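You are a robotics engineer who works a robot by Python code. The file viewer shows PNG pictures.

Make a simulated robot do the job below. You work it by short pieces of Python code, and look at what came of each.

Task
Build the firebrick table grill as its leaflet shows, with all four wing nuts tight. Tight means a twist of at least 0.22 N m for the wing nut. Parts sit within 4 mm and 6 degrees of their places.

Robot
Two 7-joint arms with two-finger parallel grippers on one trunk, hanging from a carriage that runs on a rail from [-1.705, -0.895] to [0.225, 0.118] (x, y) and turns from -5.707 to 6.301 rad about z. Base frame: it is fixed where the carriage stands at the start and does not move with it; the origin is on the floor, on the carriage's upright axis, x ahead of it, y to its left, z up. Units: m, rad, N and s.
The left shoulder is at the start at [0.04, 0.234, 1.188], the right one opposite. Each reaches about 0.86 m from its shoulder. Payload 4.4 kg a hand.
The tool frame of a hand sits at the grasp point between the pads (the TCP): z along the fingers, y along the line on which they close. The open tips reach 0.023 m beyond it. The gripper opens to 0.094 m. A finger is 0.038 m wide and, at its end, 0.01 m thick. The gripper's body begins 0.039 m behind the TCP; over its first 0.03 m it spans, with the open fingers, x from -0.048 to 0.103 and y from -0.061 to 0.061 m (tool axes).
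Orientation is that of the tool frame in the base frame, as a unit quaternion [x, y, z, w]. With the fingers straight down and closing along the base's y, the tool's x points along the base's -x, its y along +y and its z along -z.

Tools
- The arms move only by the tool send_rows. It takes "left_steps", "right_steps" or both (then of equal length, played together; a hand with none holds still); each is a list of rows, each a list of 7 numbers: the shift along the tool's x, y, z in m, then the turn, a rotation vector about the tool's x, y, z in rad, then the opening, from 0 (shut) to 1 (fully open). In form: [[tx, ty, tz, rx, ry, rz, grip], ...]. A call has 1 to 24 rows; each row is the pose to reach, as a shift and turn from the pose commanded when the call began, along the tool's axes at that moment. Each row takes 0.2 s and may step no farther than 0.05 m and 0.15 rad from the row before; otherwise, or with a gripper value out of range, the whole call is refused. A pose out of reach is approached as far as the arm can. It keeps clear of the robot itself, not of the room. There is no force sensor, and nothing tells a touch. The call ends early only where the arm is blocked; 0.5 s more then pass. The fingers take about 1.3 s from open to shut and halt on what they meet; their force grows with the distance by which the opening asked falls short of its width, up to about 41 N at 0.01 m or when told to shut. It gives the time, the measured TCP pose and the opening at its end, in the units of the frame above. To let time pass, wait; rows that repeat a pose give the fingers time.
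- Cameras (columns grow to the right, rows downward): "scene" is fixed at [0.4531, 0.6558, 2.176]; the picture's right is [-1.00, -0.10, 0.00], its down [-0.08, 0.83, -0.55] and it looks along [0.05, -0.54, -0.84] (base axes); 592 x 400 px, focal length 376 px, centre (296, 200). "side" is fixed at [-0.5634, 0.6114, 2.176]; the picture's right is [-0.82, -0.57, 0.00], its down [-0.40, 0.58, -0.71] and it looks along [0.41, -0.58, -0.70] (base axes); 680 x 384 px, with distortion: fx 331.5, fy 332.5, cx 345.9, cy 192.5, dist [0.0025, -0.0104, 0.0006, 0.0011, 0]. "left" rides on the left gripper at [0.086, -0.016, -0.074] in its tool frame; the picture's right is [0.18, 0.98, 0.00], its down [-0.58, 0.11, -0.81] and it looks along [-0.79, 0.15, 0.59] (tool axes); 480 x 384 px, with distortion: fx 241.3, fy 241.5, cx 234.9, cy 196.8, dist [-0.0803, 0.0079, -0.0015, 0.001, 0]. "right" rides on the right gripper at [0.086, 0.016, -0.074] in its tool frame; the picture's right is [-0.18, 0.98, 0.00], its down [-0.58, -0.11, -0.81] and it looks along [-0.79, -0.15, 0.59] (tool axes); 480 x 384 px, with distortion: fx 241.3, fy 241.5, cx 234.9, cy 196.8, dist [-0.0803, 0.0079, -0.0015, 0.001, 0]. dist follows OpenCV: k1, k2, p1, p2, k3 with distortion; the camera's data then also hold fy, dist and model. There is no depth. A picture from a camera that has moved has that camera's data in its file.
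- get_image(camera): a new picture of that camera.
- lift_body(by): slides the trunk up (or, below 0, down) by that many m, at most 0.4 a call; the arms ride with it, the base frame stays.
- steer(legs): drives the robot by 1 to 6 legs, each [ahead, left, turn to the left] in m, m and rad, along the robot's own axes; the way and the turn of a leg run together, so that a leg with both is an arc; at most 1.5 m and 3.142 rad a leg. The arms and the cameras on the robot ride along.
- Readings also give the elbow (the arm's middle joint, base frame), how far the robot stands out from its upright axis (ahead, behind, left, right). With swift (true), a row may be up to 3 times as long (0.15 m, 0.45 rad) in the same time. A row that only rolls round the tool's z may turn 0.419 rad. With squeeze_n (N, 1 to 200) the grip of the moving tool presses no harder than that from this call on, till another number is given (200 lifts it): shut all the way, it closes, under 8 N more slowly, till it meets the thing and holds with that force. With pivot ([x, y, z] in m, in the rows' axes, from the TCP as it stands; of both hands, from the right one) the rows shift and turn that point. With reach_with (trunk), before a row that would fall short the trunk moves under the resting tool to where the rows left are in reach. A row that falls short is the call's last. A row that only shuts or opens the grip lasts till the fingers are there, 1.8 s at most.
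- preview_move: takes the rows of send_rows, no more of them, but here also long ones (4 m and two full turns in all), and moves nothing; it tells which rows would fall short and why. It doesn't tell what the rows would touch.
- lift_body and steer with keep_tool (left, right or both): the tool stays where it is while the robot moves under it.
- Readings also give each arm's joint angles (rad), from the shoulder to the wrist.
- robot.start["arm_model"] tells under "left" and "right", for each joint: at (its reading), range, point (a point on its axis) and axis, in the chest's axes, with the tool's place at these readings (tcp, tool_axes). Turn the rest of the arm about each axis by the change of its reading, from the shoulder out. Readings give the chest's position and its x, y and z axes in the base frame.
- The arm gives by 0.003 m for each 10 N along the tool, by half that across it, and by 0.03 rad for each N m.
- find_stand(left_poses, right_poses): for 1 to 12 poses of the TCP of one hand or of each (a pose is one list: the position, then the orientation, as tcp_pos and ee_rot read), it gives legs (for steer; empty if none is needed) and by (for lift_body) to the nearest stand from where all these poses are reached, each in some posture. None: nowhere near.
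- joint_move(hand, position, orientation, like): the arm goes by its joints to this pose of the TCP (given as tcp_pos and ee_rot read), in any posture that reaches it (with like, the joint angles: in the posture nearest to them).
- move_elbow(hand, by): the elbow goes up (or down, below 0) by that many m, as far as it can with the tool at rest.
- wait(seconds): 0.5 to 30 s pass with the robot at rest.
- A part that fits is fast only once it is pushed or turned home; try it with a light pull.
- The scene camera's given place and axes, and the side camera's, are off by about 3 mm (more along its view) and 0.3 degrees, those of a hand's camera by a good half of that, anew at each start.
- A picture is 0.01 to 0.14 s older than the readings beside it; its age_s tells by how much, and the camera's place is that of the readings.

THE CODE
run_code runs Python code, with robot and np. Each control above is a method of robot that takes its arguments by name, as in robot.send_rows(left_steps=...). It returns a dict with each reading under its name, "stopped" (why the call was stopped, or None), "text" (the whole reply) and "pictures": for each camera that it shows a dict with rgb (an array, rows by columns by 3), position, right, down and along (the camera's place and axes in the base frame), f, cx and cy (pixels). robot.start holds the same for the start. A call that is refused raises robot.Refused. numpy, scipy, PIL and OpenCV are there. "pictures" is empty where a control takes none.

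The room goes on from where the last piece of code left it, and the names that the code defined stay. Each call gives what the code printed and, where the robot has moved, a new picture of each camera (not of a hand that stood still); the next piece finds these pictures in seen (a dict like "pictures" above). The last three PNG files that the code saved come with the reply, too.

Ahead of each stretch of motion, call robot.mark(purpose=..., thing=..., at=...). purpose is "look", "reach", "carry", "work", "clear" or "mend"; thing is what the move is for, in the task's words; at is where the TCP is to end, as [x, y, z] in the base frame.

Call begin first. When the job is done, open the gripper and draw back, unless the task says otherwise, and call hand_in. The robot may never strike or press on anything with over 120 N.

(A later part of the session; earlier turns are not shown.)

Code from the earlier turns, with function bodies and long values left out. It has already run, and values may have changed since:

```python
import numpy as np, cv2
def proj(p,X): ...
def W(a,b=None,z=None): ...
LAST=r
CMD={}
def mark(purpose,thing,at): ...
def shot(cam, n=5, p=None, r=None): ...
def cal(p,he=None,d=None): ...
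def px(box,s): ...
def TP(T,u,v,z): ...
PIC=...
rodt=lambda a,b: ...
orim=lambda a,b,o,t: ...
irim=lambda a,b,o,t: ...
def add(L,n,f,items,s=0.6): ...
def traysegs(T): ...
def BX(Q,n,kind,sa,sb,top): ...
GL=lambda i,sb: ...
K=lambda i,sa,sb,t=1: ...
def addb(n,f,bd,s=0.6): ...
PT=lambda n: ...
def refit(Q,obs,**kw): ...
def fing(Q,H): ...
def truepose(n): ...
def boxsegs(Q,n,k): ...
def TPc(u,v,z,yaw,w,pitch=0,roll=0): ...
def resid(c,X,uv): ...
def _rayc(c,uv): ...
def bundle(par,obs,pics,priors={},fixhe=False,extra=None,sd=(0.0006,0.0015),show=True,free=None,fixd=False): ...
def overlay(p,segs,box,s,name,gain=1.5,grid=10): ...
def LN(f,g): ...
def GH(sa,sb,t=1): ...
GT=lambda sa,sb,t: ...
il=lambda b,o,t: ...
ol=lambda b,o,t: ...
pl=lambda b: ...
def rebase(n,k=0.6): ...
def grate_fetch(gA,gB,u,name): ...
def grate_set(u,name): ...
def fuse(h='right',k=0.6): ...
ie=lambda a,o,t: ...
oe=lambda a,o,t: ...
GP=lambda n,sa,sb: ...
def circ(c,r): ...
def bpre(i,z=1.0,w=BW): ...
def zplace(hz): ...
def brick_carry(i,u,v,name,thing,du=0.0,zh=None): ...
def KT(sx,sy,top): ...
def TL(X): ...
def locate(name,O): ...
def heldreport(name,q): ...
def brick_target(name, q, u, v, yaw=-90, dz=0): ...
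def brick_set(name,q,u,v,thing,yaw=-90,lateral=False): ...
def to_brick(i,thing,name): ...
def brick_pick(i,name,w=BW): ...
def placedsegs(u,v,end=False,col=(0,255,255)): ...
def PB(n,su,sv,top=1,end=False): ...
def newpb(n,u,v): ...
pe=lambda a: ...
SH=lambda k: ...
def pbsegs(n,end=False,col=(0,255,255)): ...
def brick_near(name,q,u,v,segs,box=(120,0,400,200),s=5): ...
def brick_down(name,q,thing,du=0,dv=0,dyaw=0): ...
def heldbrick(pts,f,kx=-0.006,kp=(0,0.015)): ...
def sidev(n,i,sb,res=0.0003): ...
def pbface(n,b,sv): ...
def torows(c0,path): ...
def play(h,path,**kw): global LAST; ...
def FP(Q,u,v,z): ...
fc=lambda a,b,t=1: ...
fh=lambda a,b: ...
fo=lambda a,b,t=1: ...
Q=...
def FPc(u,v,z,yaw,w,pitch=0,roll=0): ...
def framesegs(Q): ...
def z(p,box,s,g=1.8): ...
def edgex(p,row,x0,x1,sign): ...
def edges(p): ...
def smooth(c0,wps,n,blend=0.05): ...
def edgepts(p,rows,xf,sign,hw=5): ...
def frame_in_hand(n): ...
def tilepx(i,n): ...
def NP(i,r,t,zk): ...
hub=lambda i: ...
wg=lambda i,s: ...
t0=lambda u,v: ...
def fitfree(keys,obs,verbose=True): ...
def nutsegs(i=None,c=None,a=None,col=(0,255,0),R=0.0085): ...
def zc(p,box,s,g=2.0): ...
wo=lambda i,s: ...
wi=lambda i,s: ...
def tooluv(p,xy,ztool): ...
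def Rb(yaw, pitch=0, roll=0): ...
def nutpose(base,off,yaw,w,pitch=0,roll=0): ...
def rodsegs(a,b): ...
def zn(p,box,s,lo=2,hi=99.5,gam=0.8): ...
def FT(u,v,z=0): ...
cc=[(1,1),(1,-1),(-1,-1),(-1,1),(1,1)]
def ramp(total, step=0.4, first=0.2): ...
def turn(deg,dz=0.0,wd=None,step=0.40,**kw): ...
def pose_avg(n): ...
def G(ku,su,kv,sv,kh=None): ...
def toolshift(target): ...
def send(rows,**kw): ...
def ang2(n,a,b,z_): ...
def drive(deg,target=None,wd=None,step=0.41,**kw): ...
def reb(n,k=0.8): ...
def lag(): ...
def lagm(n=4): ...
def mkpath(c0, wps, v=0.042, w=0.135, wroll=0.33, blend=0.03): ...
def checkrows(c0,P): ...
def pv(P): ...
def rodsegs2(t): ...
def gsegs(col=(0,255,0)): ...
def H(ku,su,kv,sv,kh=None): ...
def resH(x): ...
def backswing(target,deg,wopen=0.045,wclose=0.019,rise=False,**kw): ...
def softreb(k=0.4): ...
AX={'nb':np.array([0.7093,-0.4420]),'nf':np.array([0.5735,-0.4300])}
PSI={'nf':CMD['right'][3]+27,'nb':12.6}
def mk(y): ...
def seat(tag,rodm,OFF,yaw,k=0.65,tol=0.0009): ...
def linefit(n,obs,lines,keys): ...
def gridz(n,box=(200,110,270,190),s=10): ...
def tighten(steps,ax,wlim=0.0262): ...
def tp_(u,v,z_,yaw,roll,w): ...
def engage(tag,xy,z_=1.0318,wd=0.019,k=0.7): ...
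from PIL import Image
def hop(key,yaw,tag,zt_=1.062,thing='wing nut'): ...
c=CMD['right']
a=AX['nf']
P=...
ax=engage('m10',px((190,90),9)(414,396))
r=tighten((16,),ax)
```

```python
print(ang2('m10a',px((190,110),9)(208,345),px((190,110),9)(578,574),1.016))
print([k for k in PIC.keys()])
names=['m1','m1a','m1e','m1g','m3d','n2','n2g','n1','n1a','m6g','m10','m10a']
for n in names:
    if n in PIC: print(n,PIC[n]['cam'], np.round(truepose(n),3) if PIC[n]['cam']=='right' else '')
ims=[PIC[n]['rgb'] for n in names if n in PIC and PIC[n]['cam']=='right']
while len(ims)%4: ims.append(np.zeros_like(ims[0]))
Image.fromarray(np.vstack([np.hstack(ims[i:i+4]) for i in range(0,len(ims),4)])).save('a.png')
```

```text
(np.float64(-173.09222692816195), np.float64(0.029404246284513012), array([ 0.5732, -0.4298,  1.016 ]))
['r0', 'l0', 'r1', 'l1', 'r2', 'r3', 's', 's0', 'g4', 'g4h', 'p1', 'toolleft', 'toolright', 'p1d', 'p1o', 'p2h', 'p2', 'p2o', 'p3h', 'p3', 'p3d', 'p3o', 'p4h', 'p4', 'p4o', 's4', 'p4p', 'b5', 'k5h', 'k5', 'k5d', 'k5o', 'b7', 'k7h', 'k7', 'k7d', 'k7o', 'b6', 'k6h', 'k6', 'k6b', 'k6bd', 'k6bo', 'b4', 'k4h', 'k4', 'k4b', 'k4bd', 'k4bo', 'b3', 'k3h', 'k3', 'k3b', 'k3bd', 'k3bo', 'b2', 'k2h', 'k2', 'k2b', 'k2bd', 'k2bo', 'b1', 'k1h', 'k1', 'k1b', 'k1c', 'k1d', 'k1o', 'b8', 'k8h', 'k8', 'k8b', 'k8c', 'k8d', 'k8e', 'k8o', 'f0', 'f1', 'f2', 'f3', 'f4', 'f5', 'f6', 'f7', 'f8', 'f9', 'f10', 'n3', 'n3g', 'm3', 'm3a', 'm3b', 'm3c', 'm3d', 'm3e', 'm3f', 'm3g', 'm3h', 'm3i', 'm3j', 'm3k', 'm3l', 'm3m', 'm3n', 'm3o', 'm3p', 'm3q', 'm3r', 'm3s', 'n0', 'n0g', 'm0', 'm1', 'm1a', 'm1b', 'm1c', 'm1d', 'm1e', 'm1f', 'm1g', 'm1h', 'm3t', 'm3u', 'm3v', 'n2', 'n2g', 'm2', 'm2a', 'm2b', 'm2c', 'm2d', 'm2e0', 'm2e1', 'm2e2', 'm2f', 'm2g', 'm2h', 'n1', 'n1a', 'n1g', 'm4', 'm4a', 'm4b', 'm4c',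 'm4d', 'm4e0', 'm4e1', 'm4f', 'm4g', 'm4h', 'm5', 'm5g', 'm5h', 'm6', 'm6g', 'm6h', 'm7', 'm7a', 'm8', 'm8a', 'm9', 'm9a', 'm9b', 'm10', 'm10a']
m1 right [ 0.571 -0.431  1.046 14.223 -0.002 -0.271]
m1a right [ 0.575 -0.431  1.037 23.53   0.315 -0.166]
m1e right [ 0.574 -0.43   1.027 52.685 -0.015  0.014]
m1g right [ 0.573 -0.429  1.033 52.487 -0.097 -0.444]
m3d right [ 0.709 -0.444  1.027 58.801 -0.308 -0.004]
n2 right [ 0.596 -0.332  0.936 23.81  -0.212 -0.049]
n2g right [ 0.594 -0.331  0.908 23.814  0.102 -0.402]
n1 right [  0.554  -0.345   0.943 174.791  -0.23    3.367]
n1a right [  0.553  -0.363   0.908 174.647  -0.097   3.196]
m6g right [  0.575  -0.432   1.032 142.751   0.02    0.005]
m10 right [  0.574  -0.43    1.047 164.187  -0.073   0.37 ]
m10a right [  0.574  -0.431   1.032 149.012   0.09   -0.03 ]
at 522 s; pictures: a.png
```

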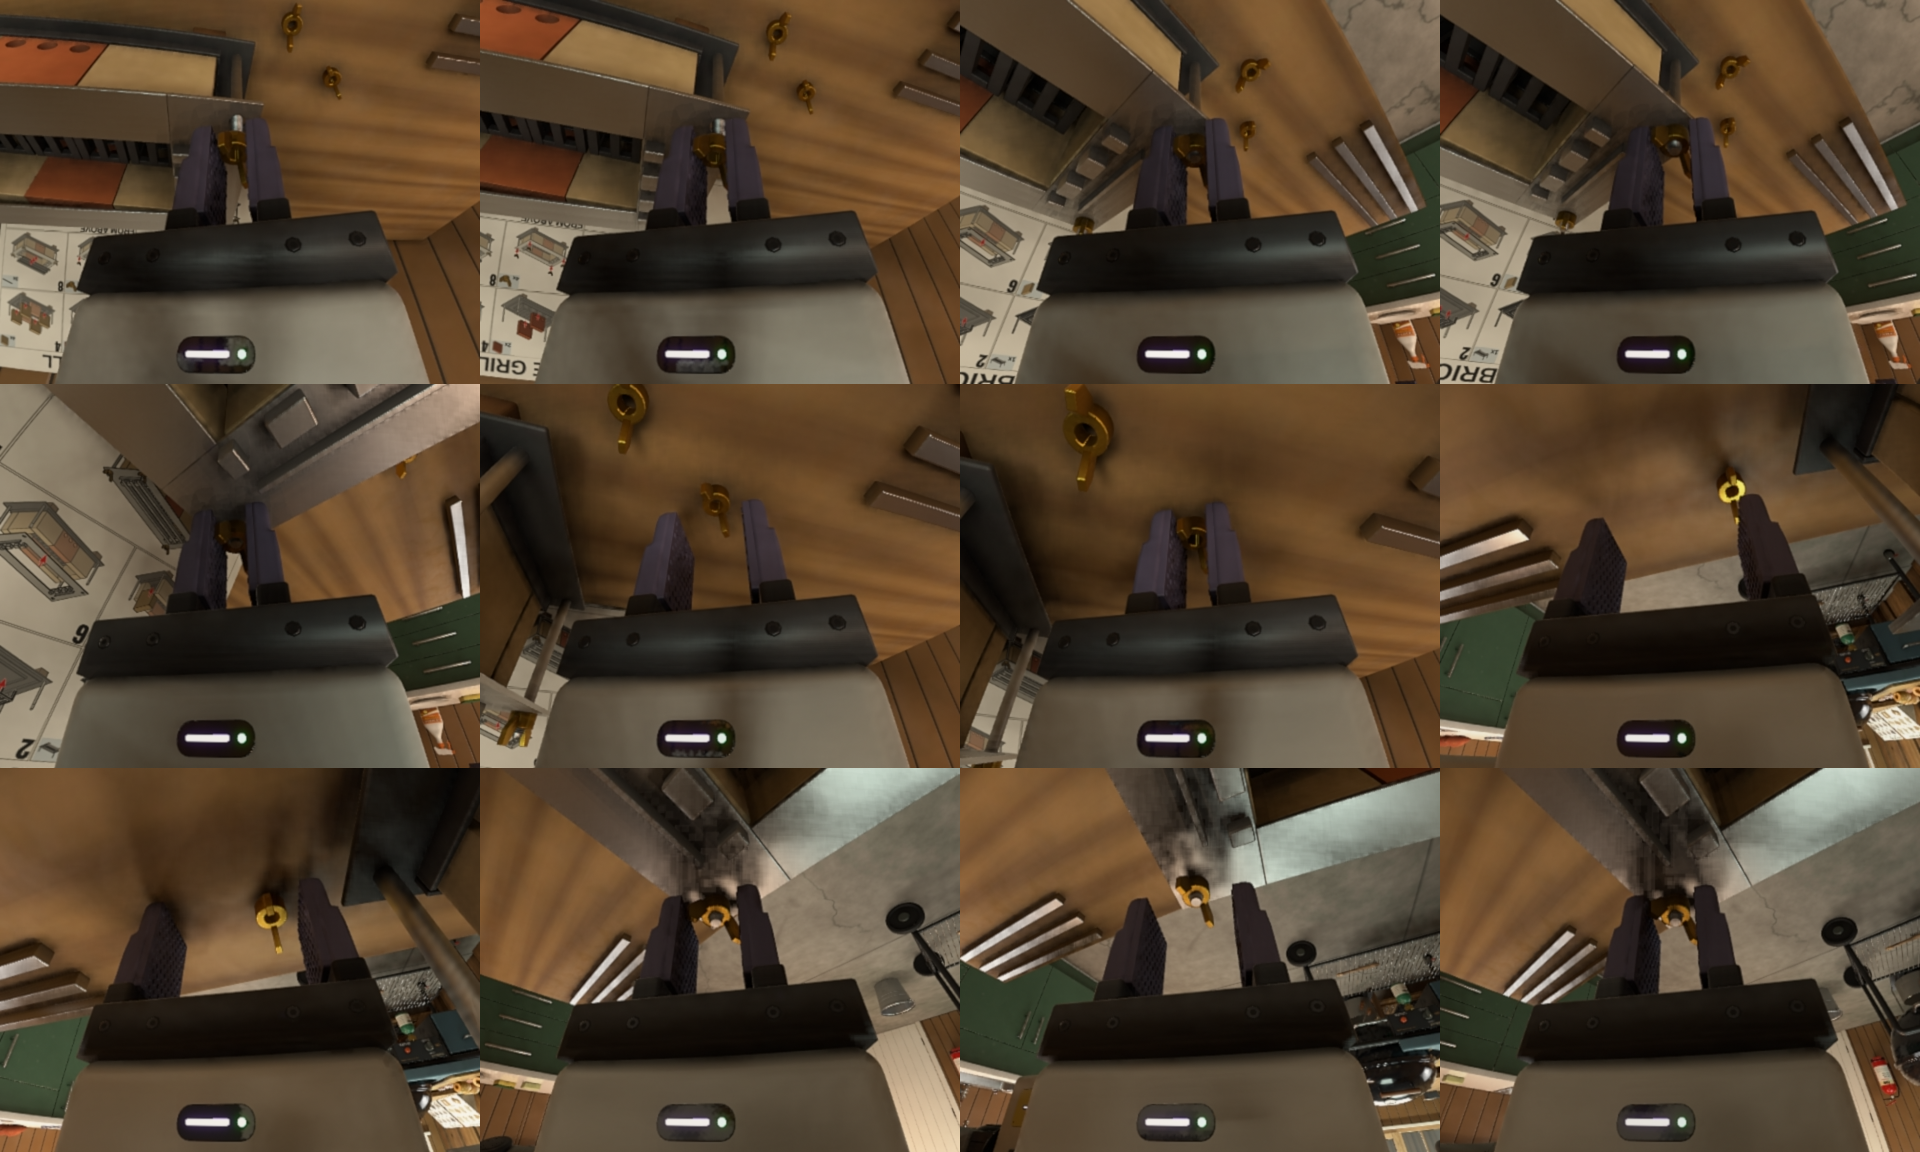

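```python
PSI['nf']=7
zt=0.8788
def barsegs(b,s=0.012,L=0.26,z0=None):
    A,B,yaw=b[:3]; z0=zt if z0 is None else z0
    d=np.array([-np.sin(yaw),np.cos(yaw),0]); n=np.array([np.cos(yaw),np.sin(yaw),0]); C=np.array([A,B,z0])
    c=lambda i,j,k: C+i*L/2*d+j*s/2*n+np.array([0,0,k*s])
    S=[]
    for j in(-1,1):
        for k in (0,1): S.append((c(-1,j,k),c(1,j,k)))
    for i in(-1,1):
        for k in (0,1): S.append((c(i,-1,k),c(i,1,k)))
        for j in(-1,1): S.append((c(i,j,0),c(i,j,1)))
    return S
good=[]
for n,p in PIC.items():
    if not isinstance(p,dict) or p.get('cam') not in('right','left'): continue
    try: c=cal(p)
    except Exception as e: continue
    pts=[np.array([a,b,zt+0.012]) for a in (0.497,0.565) for b in (0.015,-0.245)]
    uv=np.array([proj(c,W(X)) for X in pts]); dd=np.array([(W(X)-c['position'])@c['along'] for X in pts])
    ok=(dd>0.02)&(uv[:,0]>0)&(uv[:,0]<480)&(uv[:,1]>0)&(uv[:,1]<250)
    if ok.sum()>=3: good.append(n); print(n,p['cam'],ok.sum(),np.round(uv).tolist(),np.round(dd,2))
```

```text
l0 left 4 [[272.0, 35.0], [110.0, 90.0], [280.0, 81.0], [135.0, 123.0]] [0.31 0.37 0.36 0.42]
m3f right 4 [[35.0, 228.0], [150.0, 213.0], [4.0, 209.0], [128.0, 189.0]] [0.45 0.41 0.4  0.35]
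m1e right 4 [[454.0, 210.0], [407.0, 125.0], [414.0, 225.0], [351.0, 157.0]] [0.39 0.25 0.44 0.29]
m1f right 4 [[453.0, 208.0], [405.0, 123.0], [413.0, 223.0], [349.0, 155.0]] [0.4  0.26 0.44 0.3 ]
m1g right 4 [[453.0, 208.0], [405.0, 122.0], [413.0, 223.0], [349.0, 155.0]] [0.4  0.26 0.44 0.3 ]
m6g right 4 [[124.0, 245.0], [190.0, 190.0], [92.0, 235.0], [148.0, 170.0]] [0.51 0.36 0.48 0.32]
m6h right 4 [[127.0, 245.0], [191.0, 190.0], [95.0, 235.0], [149.0, 170.0]] [0.52 0.36 0.48 0.32]
m7 right 3 [[143.0, 252.0], [223.0, 217.0], [117.0, 242.0], [197.0, 200.0]] [0.58 0.45 0.53 0.4 ]
m10 right 4 [[40.0, 210.0], [141.0, 165.0], [3.0, 191.0], [101.0, 131.0]] [0.43 0.33 0.38 0.28]
m10a right 4 [[100.0, 238.0], [175.0, 186.0], [67.0, 226.0], [133.0, 162.0]] [0.49 0.35 0.45 0.31]
at 522 s; pictures: none, as the robot has not moved
```

```python
PIC['l2']=shot('left'); PIC['s5']=shot('scene')
a=zn(PIC['m10'],(0,110,160,230),9); Image.fromarray(a).save('a.png')
a=zn(PIC['m1e'],(335,110,475,240),9); Image.fromarray(a).save('b.png')
a=zn(PIC['l2'],(90,15,300,145),7); Image.fromarray(a).save('c.png')
```

```text
at 522 s; pictures: a.png, b.png, c.png
```

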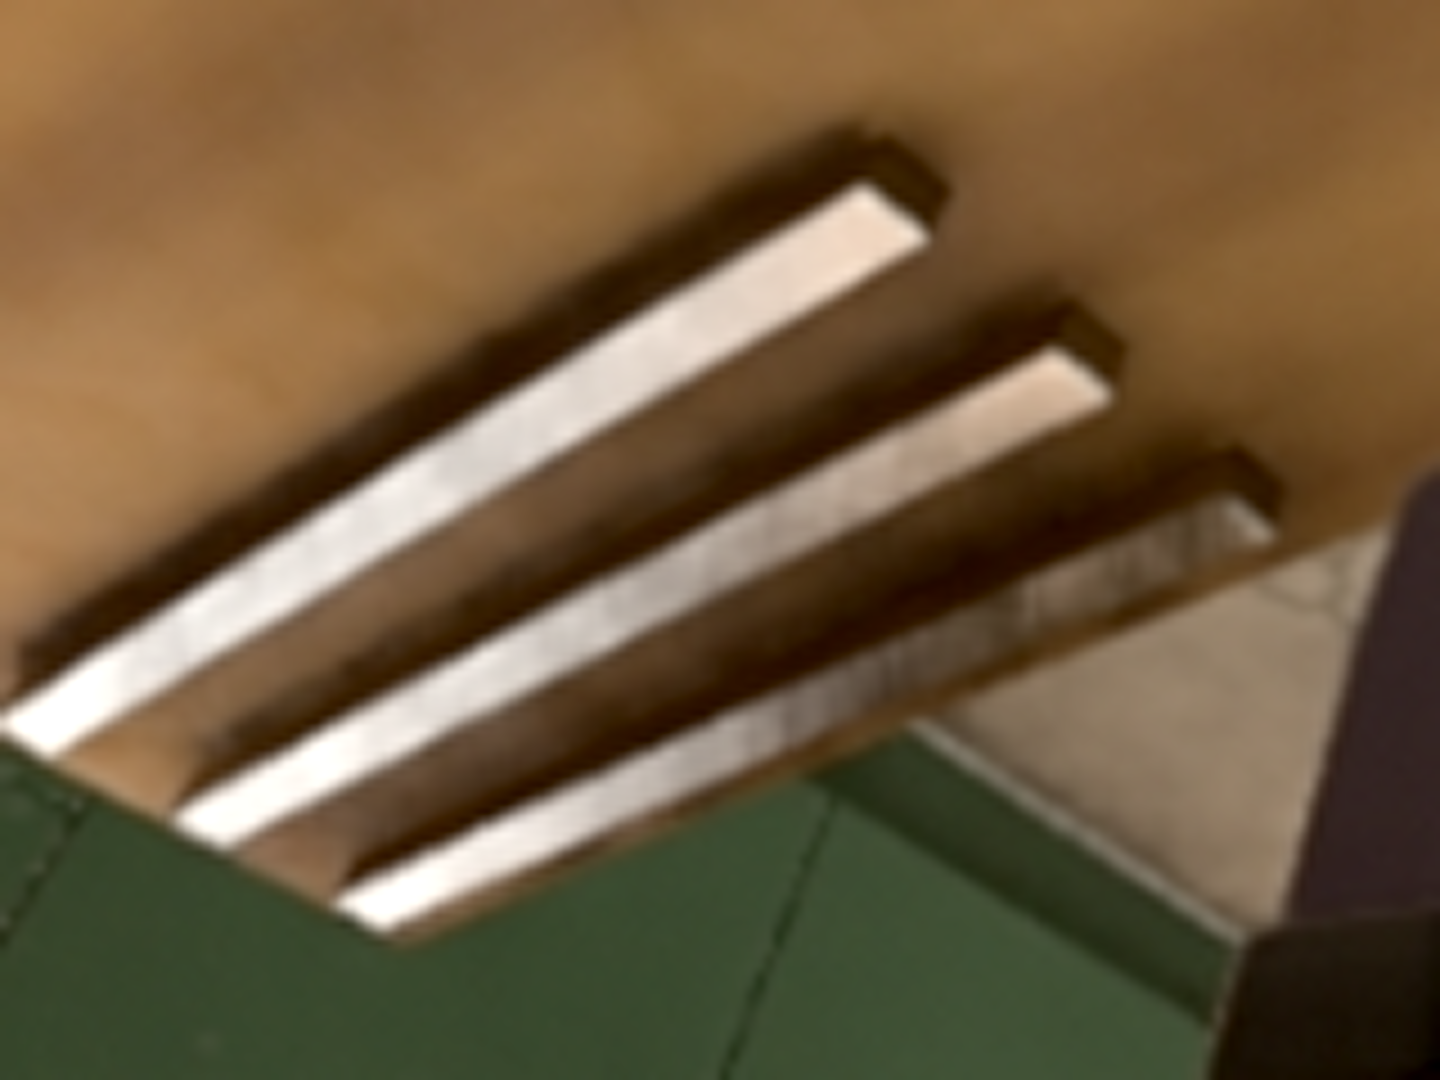

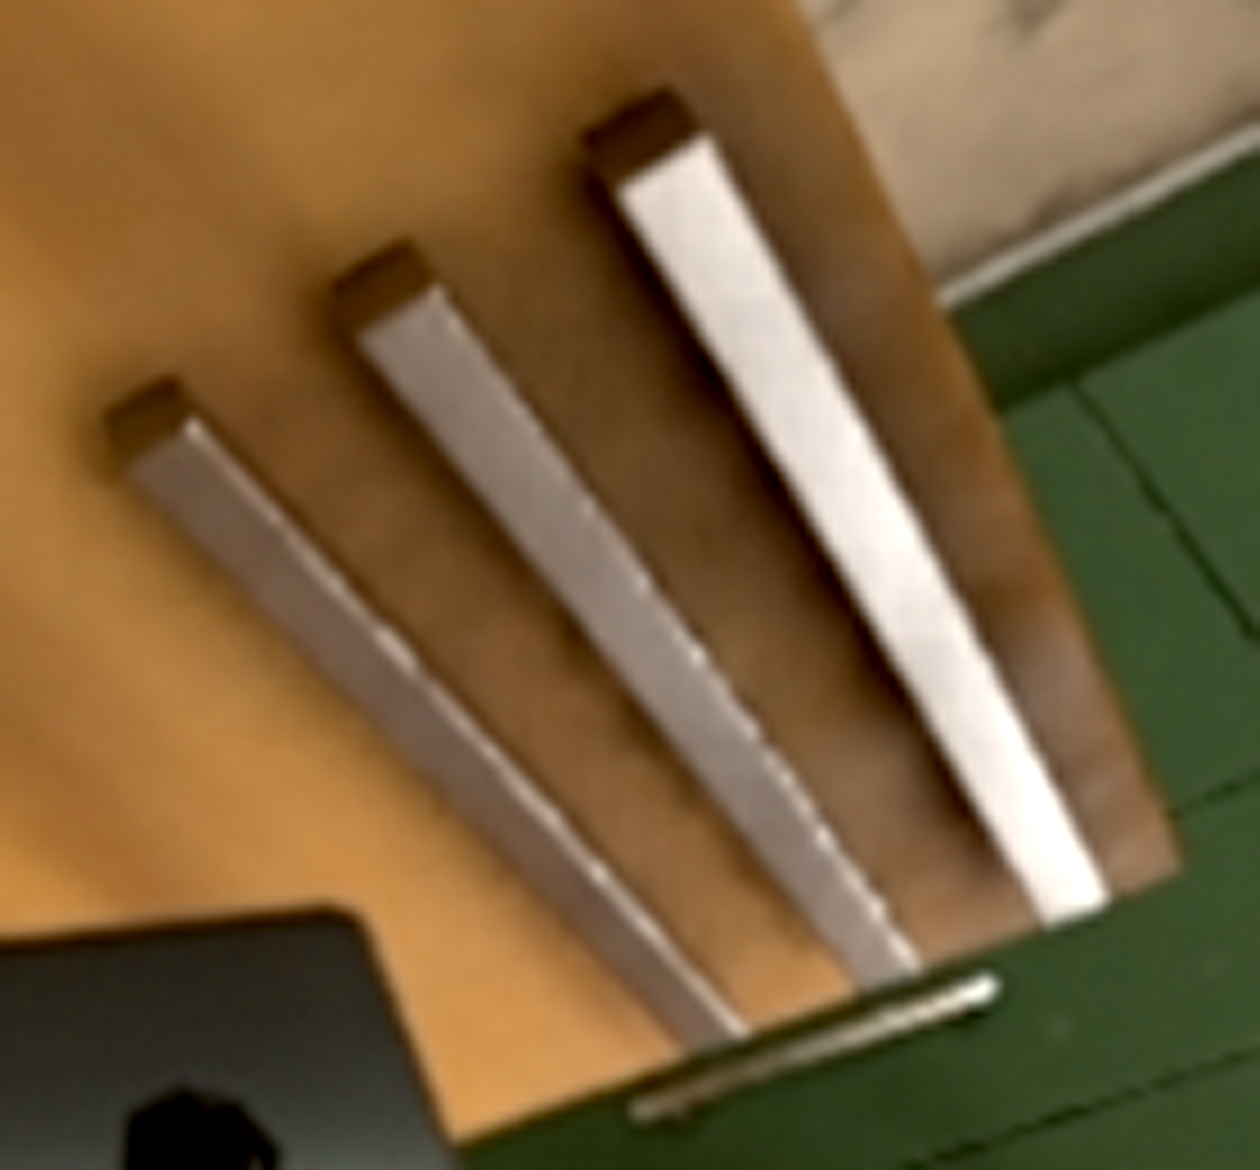

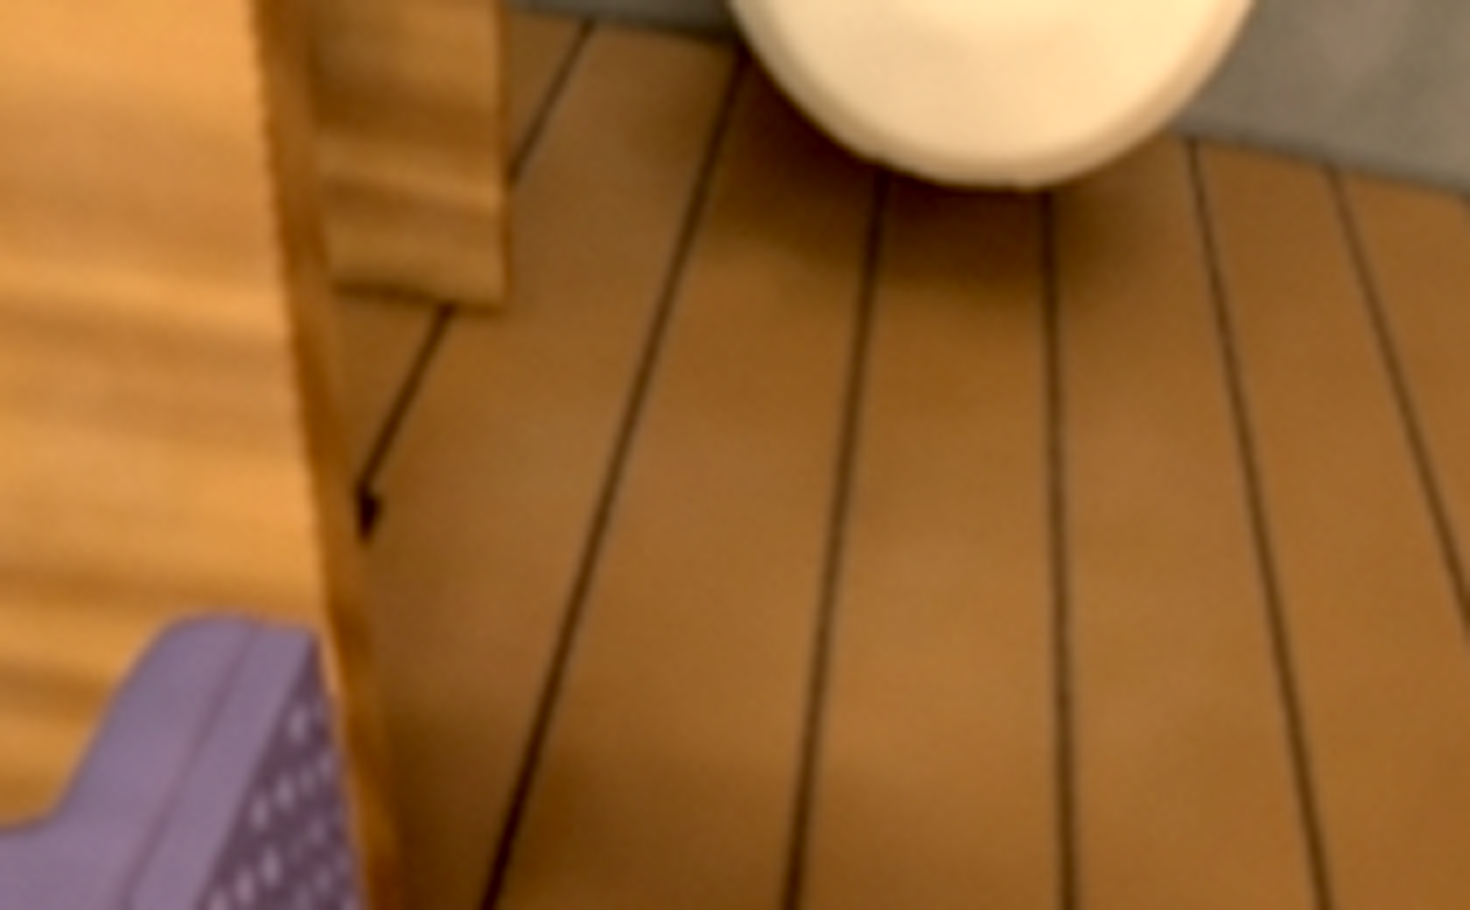

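```python
a=zn(PIC['l0'],(95,15,295,140),8); Image.fromarray(a).save('a.png')
a=zn(PIC['s5'],(255,232,325,322),14); Image.fromarray(a).save('b.png')
a=np.hstack([zn(PIC['n1'],(0,120,100,240),8),zn(PIC['n2'],(370,30,480,150),8)]); Image.fromarray(a).save('c.png')
```

```text
at 522 s; pictures: a.png, b.png, c.png
```

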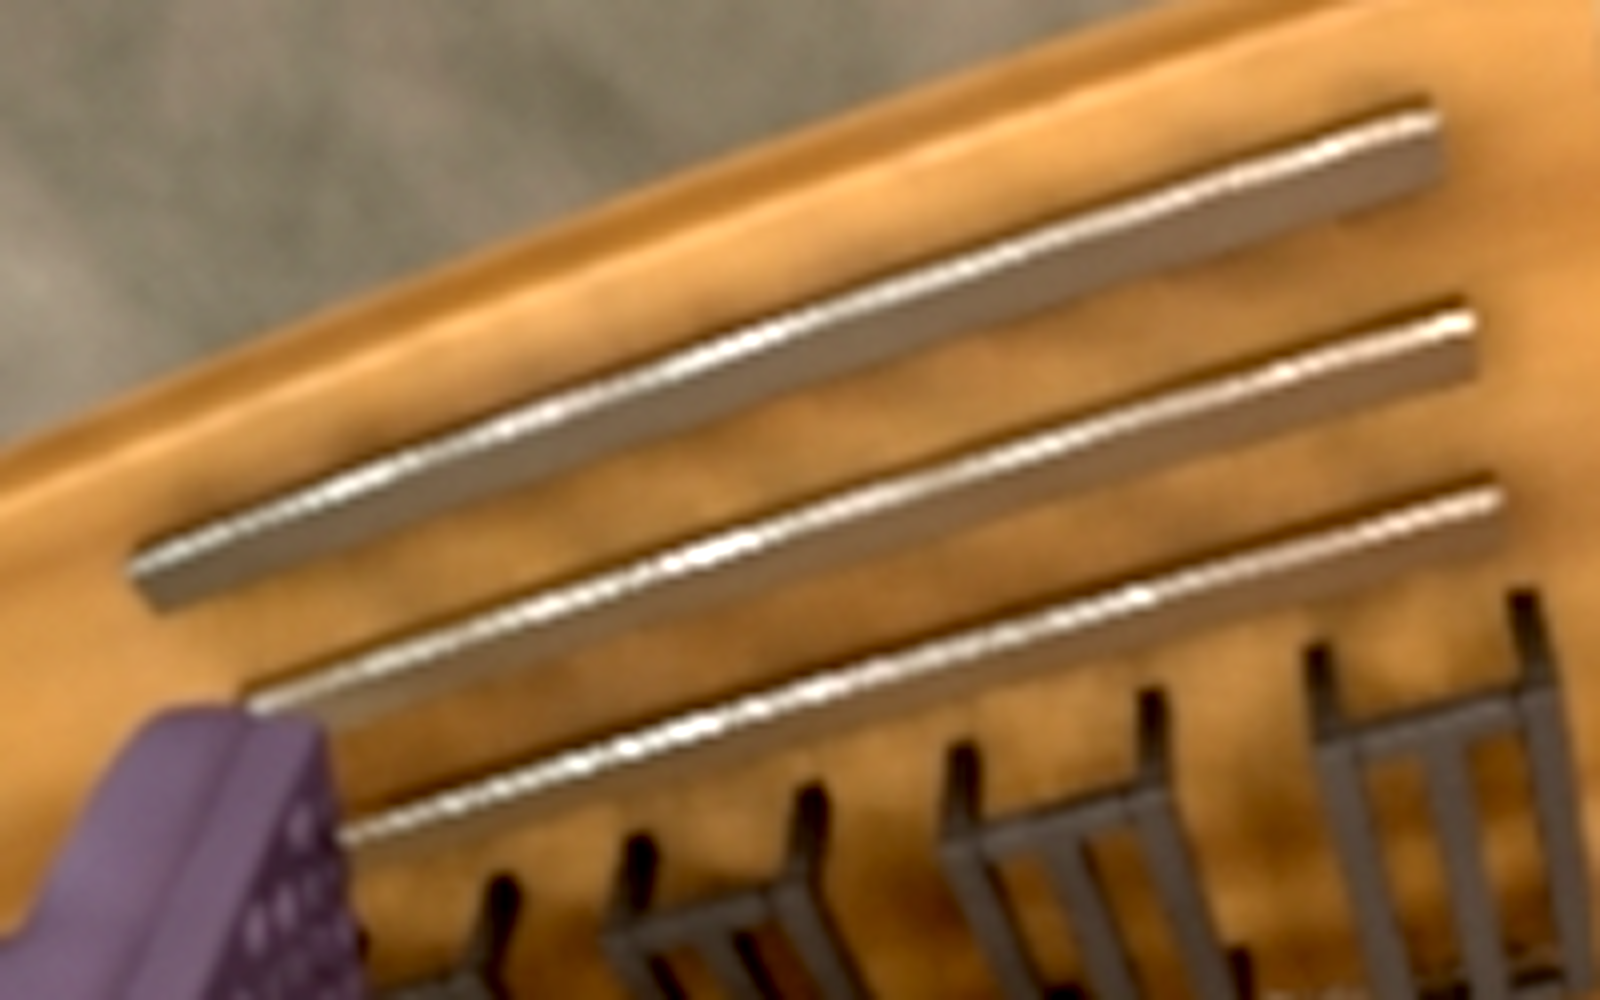

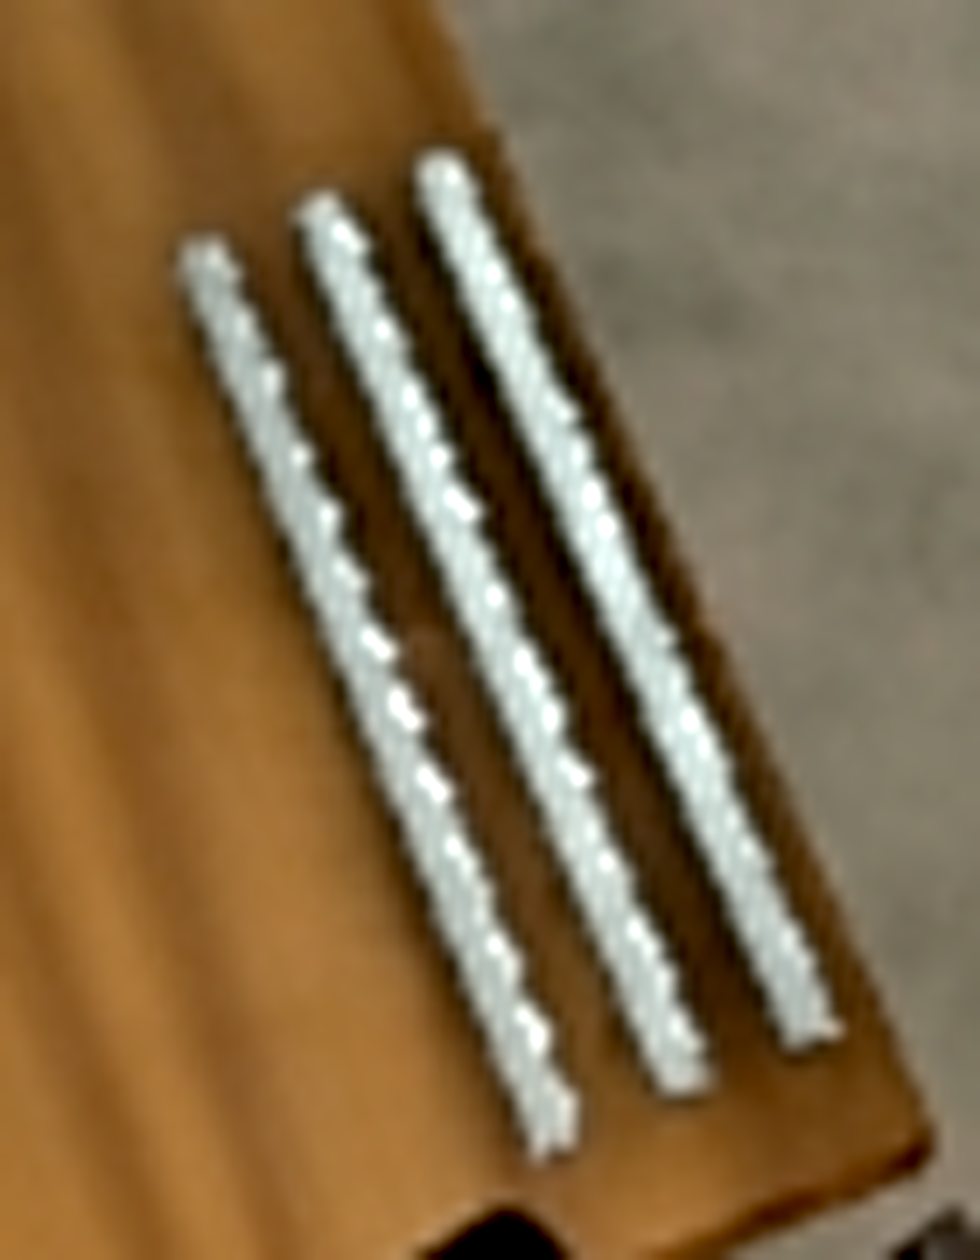

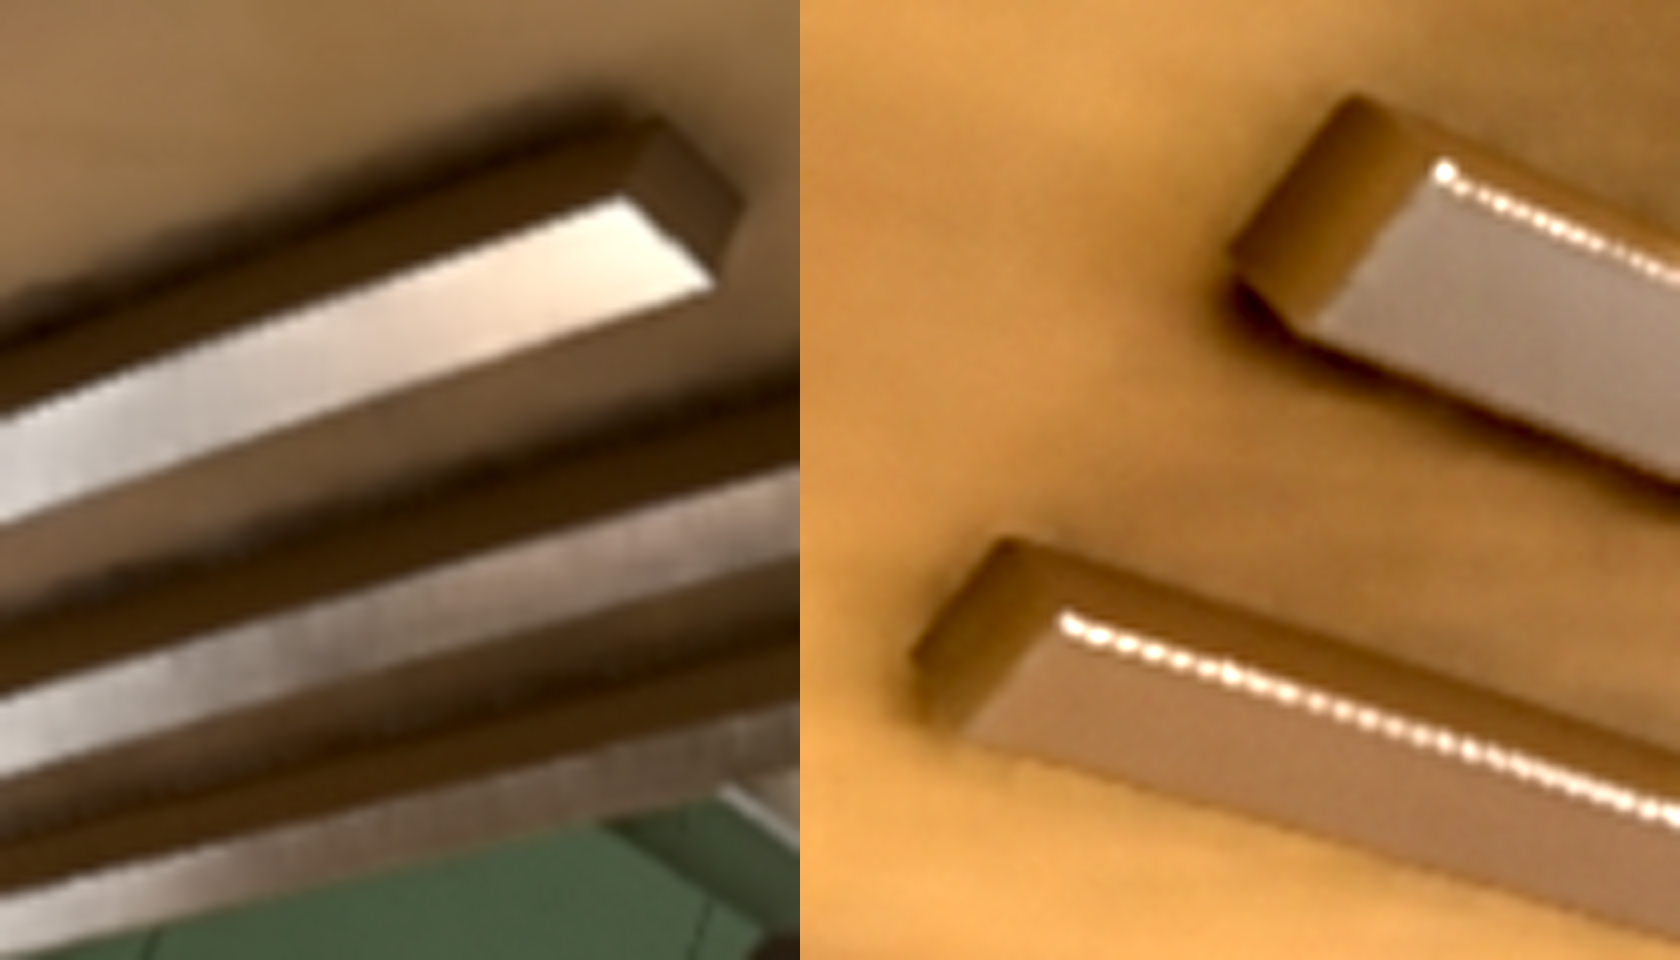

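```python
Q.update(dict(r0A=0.497,r0B=-0.115,r0y=0.0,r1A=0.531,r1B=-0.115,r1y=0.0,r2A=0.565,r2B=-0.115,r2y=0.0,rL=0.26,rs=0.012,rh=0.012,rz=0.8788))
def BC(i,e,j,k):
    def fn(q):
        y=q[f'r{i}y']; d=np.array([-np.sin(y),np.cos(y),0]); n=np.array([np.cos(y),np.sin(y),0])
        return np.array([q[f'r{i}A'],q[f'r{i}B'],q['rz']+k*q['rh']])+e*q['rL']/2*d+j*q['rs']/2*n
    return fn
ob=[]
add(ob,'m10',px((0,110),9),[(BC(2,-1,1,1),(866,180)),(BC(2,-1,-1,1),(932,238)),(BC(2,1,1,1),(2,720)),(BC(2,1,-1,1),(50,757)),(BC(2,-1,1,0),(882,135)),(BC(2,-1,-1,0),(948,190)),
 (BC(1,-1,1,1),(1057,345)),(BC(1,-1,-1,1),(1114,396)),(BC(1,1,1,1),(175,820)),(BC(1,1,-1,1),(225,850)),(BC(1,-1,1,0),(1072,302)),(BC(1,-1,-1,0),(1128,350)),
 (BC(0,-1,1,1),(1228,492)),(BC(0,-1,-1,1),(1277,538)),(BC(0,1,1,1),(335,907)),(BC(0,1,-1,1),(385,932))],0.7)
add(ob,'m1e',px((335,110),9),[(BC(0,-1,-1,1),(708,135)),(BC(0,-1,1,1),(616,190)),(BC(0,1,-1,1),(1112,900)),(BC(0,1,1,1),(1046,927)),(BC(0,-1,-1,0),(668,88)),(BC(0,-1,1,0),(580,138)),
 (BC(1,-1,-1,1),(440,285)),(BC(1,-1,1,1),(357,338)),(BC(1,1,-1,1),(922,968)),(BC(1,1,1,1),(862,992)),(BC(1,-1,-1,0),(408,238)),(BC(1,-1,1,0),(330,288)),
 (BC(2,-1,-1,1),(195,418)),(BC(2,-1,1,1),(125,466)),(BC(2,1,-1,1),(752,1035)),(BC(2,1,1,1),(688,1053)),(BC(2,-1,-1,0),(175,375)),(BC(2,-1,1,0),(102,420))],0.7)
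add(ob,'n1',px((0,120),8),[(BC(2,-1,1,1),(624,197)),(BC(2,-1,-1,1),(715,286)),(BC(2,-1,1,0),(660,115)),(BC(2,-1,-1,0),(745,200))],1.0)
add(ob,'n2',px((370,30),8),[(BC(1,-1,-1,1),(645,170)),(BC(1,-1,1,1),(508,330)),(BC(1,-1,-1,0),(555,92)),(BC(1,-1,1,0),(428,255)),(BC(2,-1,-1,1),(265,615)),(BC(2,-1,1,1),(160,735)),(BC(2,-1,-1,0),(208,535)),(BC(2,-1,1,0),(110,658))],1.0)
add(ob,'l0',px((95,15),8),[(BC(0,-1,-1,1),(132,568)),(BC(0,-1,1,1),(162,612)),(BC(0,1,-1,1),(1438,118)),(BC(0,1,1,1),(1445,175)),(BC(1,1,-1,1),(1475,318)),(BC(1,1,1,1),(1476,372)),(BC(2,1,-1,1),(1502,493)),(BC(2,1,1,1),(1505,540))],0.7)
add(ob,'s5',px((255,232),14),[(BC(2,-1,0,1),(200,238)),(BC(2,1,0,1),(550,1155)),(BC(1,-1,0,1),(318,195)),(BC(1,1,0,1),(688,1092)),(BC(0,-1,0,1),(438,152)),(BC(0,1,0,1),(815,1045))],0.4)
keysb=[f'r{i}{k}' for i in range(3) for k in 'ABy']+['rL','rs','rh']
fitfree(keysb,ob)
for n in ('m10','m1e','n1','n2','l0','s5'):
    c=cal(PIC[n]); r=np.array([proj(c,W(fn(Q)))-xy for m,fn,xy,s in ob if m==n]); print(n,np.round(r.mean(0),2),np.round(r.std(0),2))
```

```text
rms 0.9 max 2.32 m1e
{'r0A': (0.4966, 0.0002), 'r0B': (-0.11, 0.0003), 'r0y': (0.0025, 0.0019), 'r1A': (0.5307, 0.0002), 'r1B': (-0.11, 0.0003), 'r1y': (0.0032, 0.0018), 'r2A': (0.5645, 0.0002), 'r2B': (-0.1103, 0.0003), 'r2y': (0.0006, 0.0018), 'rL': (0.2595, 0.0004), 'rs': (0.011, 0.0002), 'rh': (0.0118, 0.0002)}
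m10 [-0.22 -0.49] [0.57 0.43]
m1e [ 0.09 -0.52] [0.27 0.6 ]
n1 [-0.76 -1.29] [0.6 0.3]
n2 [ 0.34 -0.53] [0.54 0.61]
l0 [0.17 0.14] [0.41 0.49]
s5 [0.14 0.21] [0.31 0.59]
at 522 s; pictures: none, as the robot has not moved
```

```python
Q['barh']=0.012; Q['rh']=1.0107-Q['z']
Q.update(KA=0.6275,KB=-0.5872,Ky=-0.096,rbi=0.1327)
def K(ku,su,kv,sv,kh=None):
    def f(q):
        u=su*(q[ku] if isinstance(ku,str) else ku); v=sv*(q[kv] if isinstance(kv,str) else kv); y=q['Ky']
        return np.array([q['KA'],q['KB'],q['Gz']+(q[kh] if isinstance(kh,str) else (kh or 0))])+u*np.array([-np.sin(y),np.cos(y),0])+v*np.array([np.cos(y),np.sin(y),0])
    return f
print(TP(Q,0.1,0,1),TP(Q,0,0.1,1),K(0.1,1,0,1)(Q),K(0,1,0.1,1)(Q))
def ksegs(col=(0,255,0)):
    S=[[K('Fu',a,'Fv',b)(Q) for a,b in cc],[K('Ou',a,'Ov',b)(Q) for a,b in cc]]
    for a in (1,-1):
        for b in (1,-1):
            for k0,k1 in (('tv0','tv1'),('tv2','tv3')):
                S.append([K('tu0',a,k0,b,'th')(Q),K('tu1',a,k0,b,'th')(Q),K('tu1',a,k1,b,'th')(Q),K('tu0',a,k1,b,'th')(Q),K('tu0',a,k0,b,'th')(Q)])
        S.append([K('rbi',a,'rbv',1,'rbh')(Q),K('rbu',a,'rbv',1,'rbh')(Q),K('rbu',a,'rbv',-1,'rbh')(Q),K('rbi',a,'rbv',-1,'rbh')(Q),K('rbi',a,'rbv',1,'rbh')(Q)])
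    return [(s,col) for s in S]
Image.fromarray(zn(PIC['m7a'],(260,70,440,230),9)).save('a.png')
Image.fromarray(zn(PIC['m7'],(220,0,400,160),9)).save('b.png')
Image.fromarray(zn(PIC['m8'],(140,0,320,160),9)).save('c.png')
```

```text
[ 0.6345 -0.4873  1.    ] [ 0.7246 -0.5963  1.    ] [ 0.6371 -0.4877  0.9954] [ 0.727  -0.5968  0.9954]
at 522 s; pictures: a.png, b.png, c.png
```

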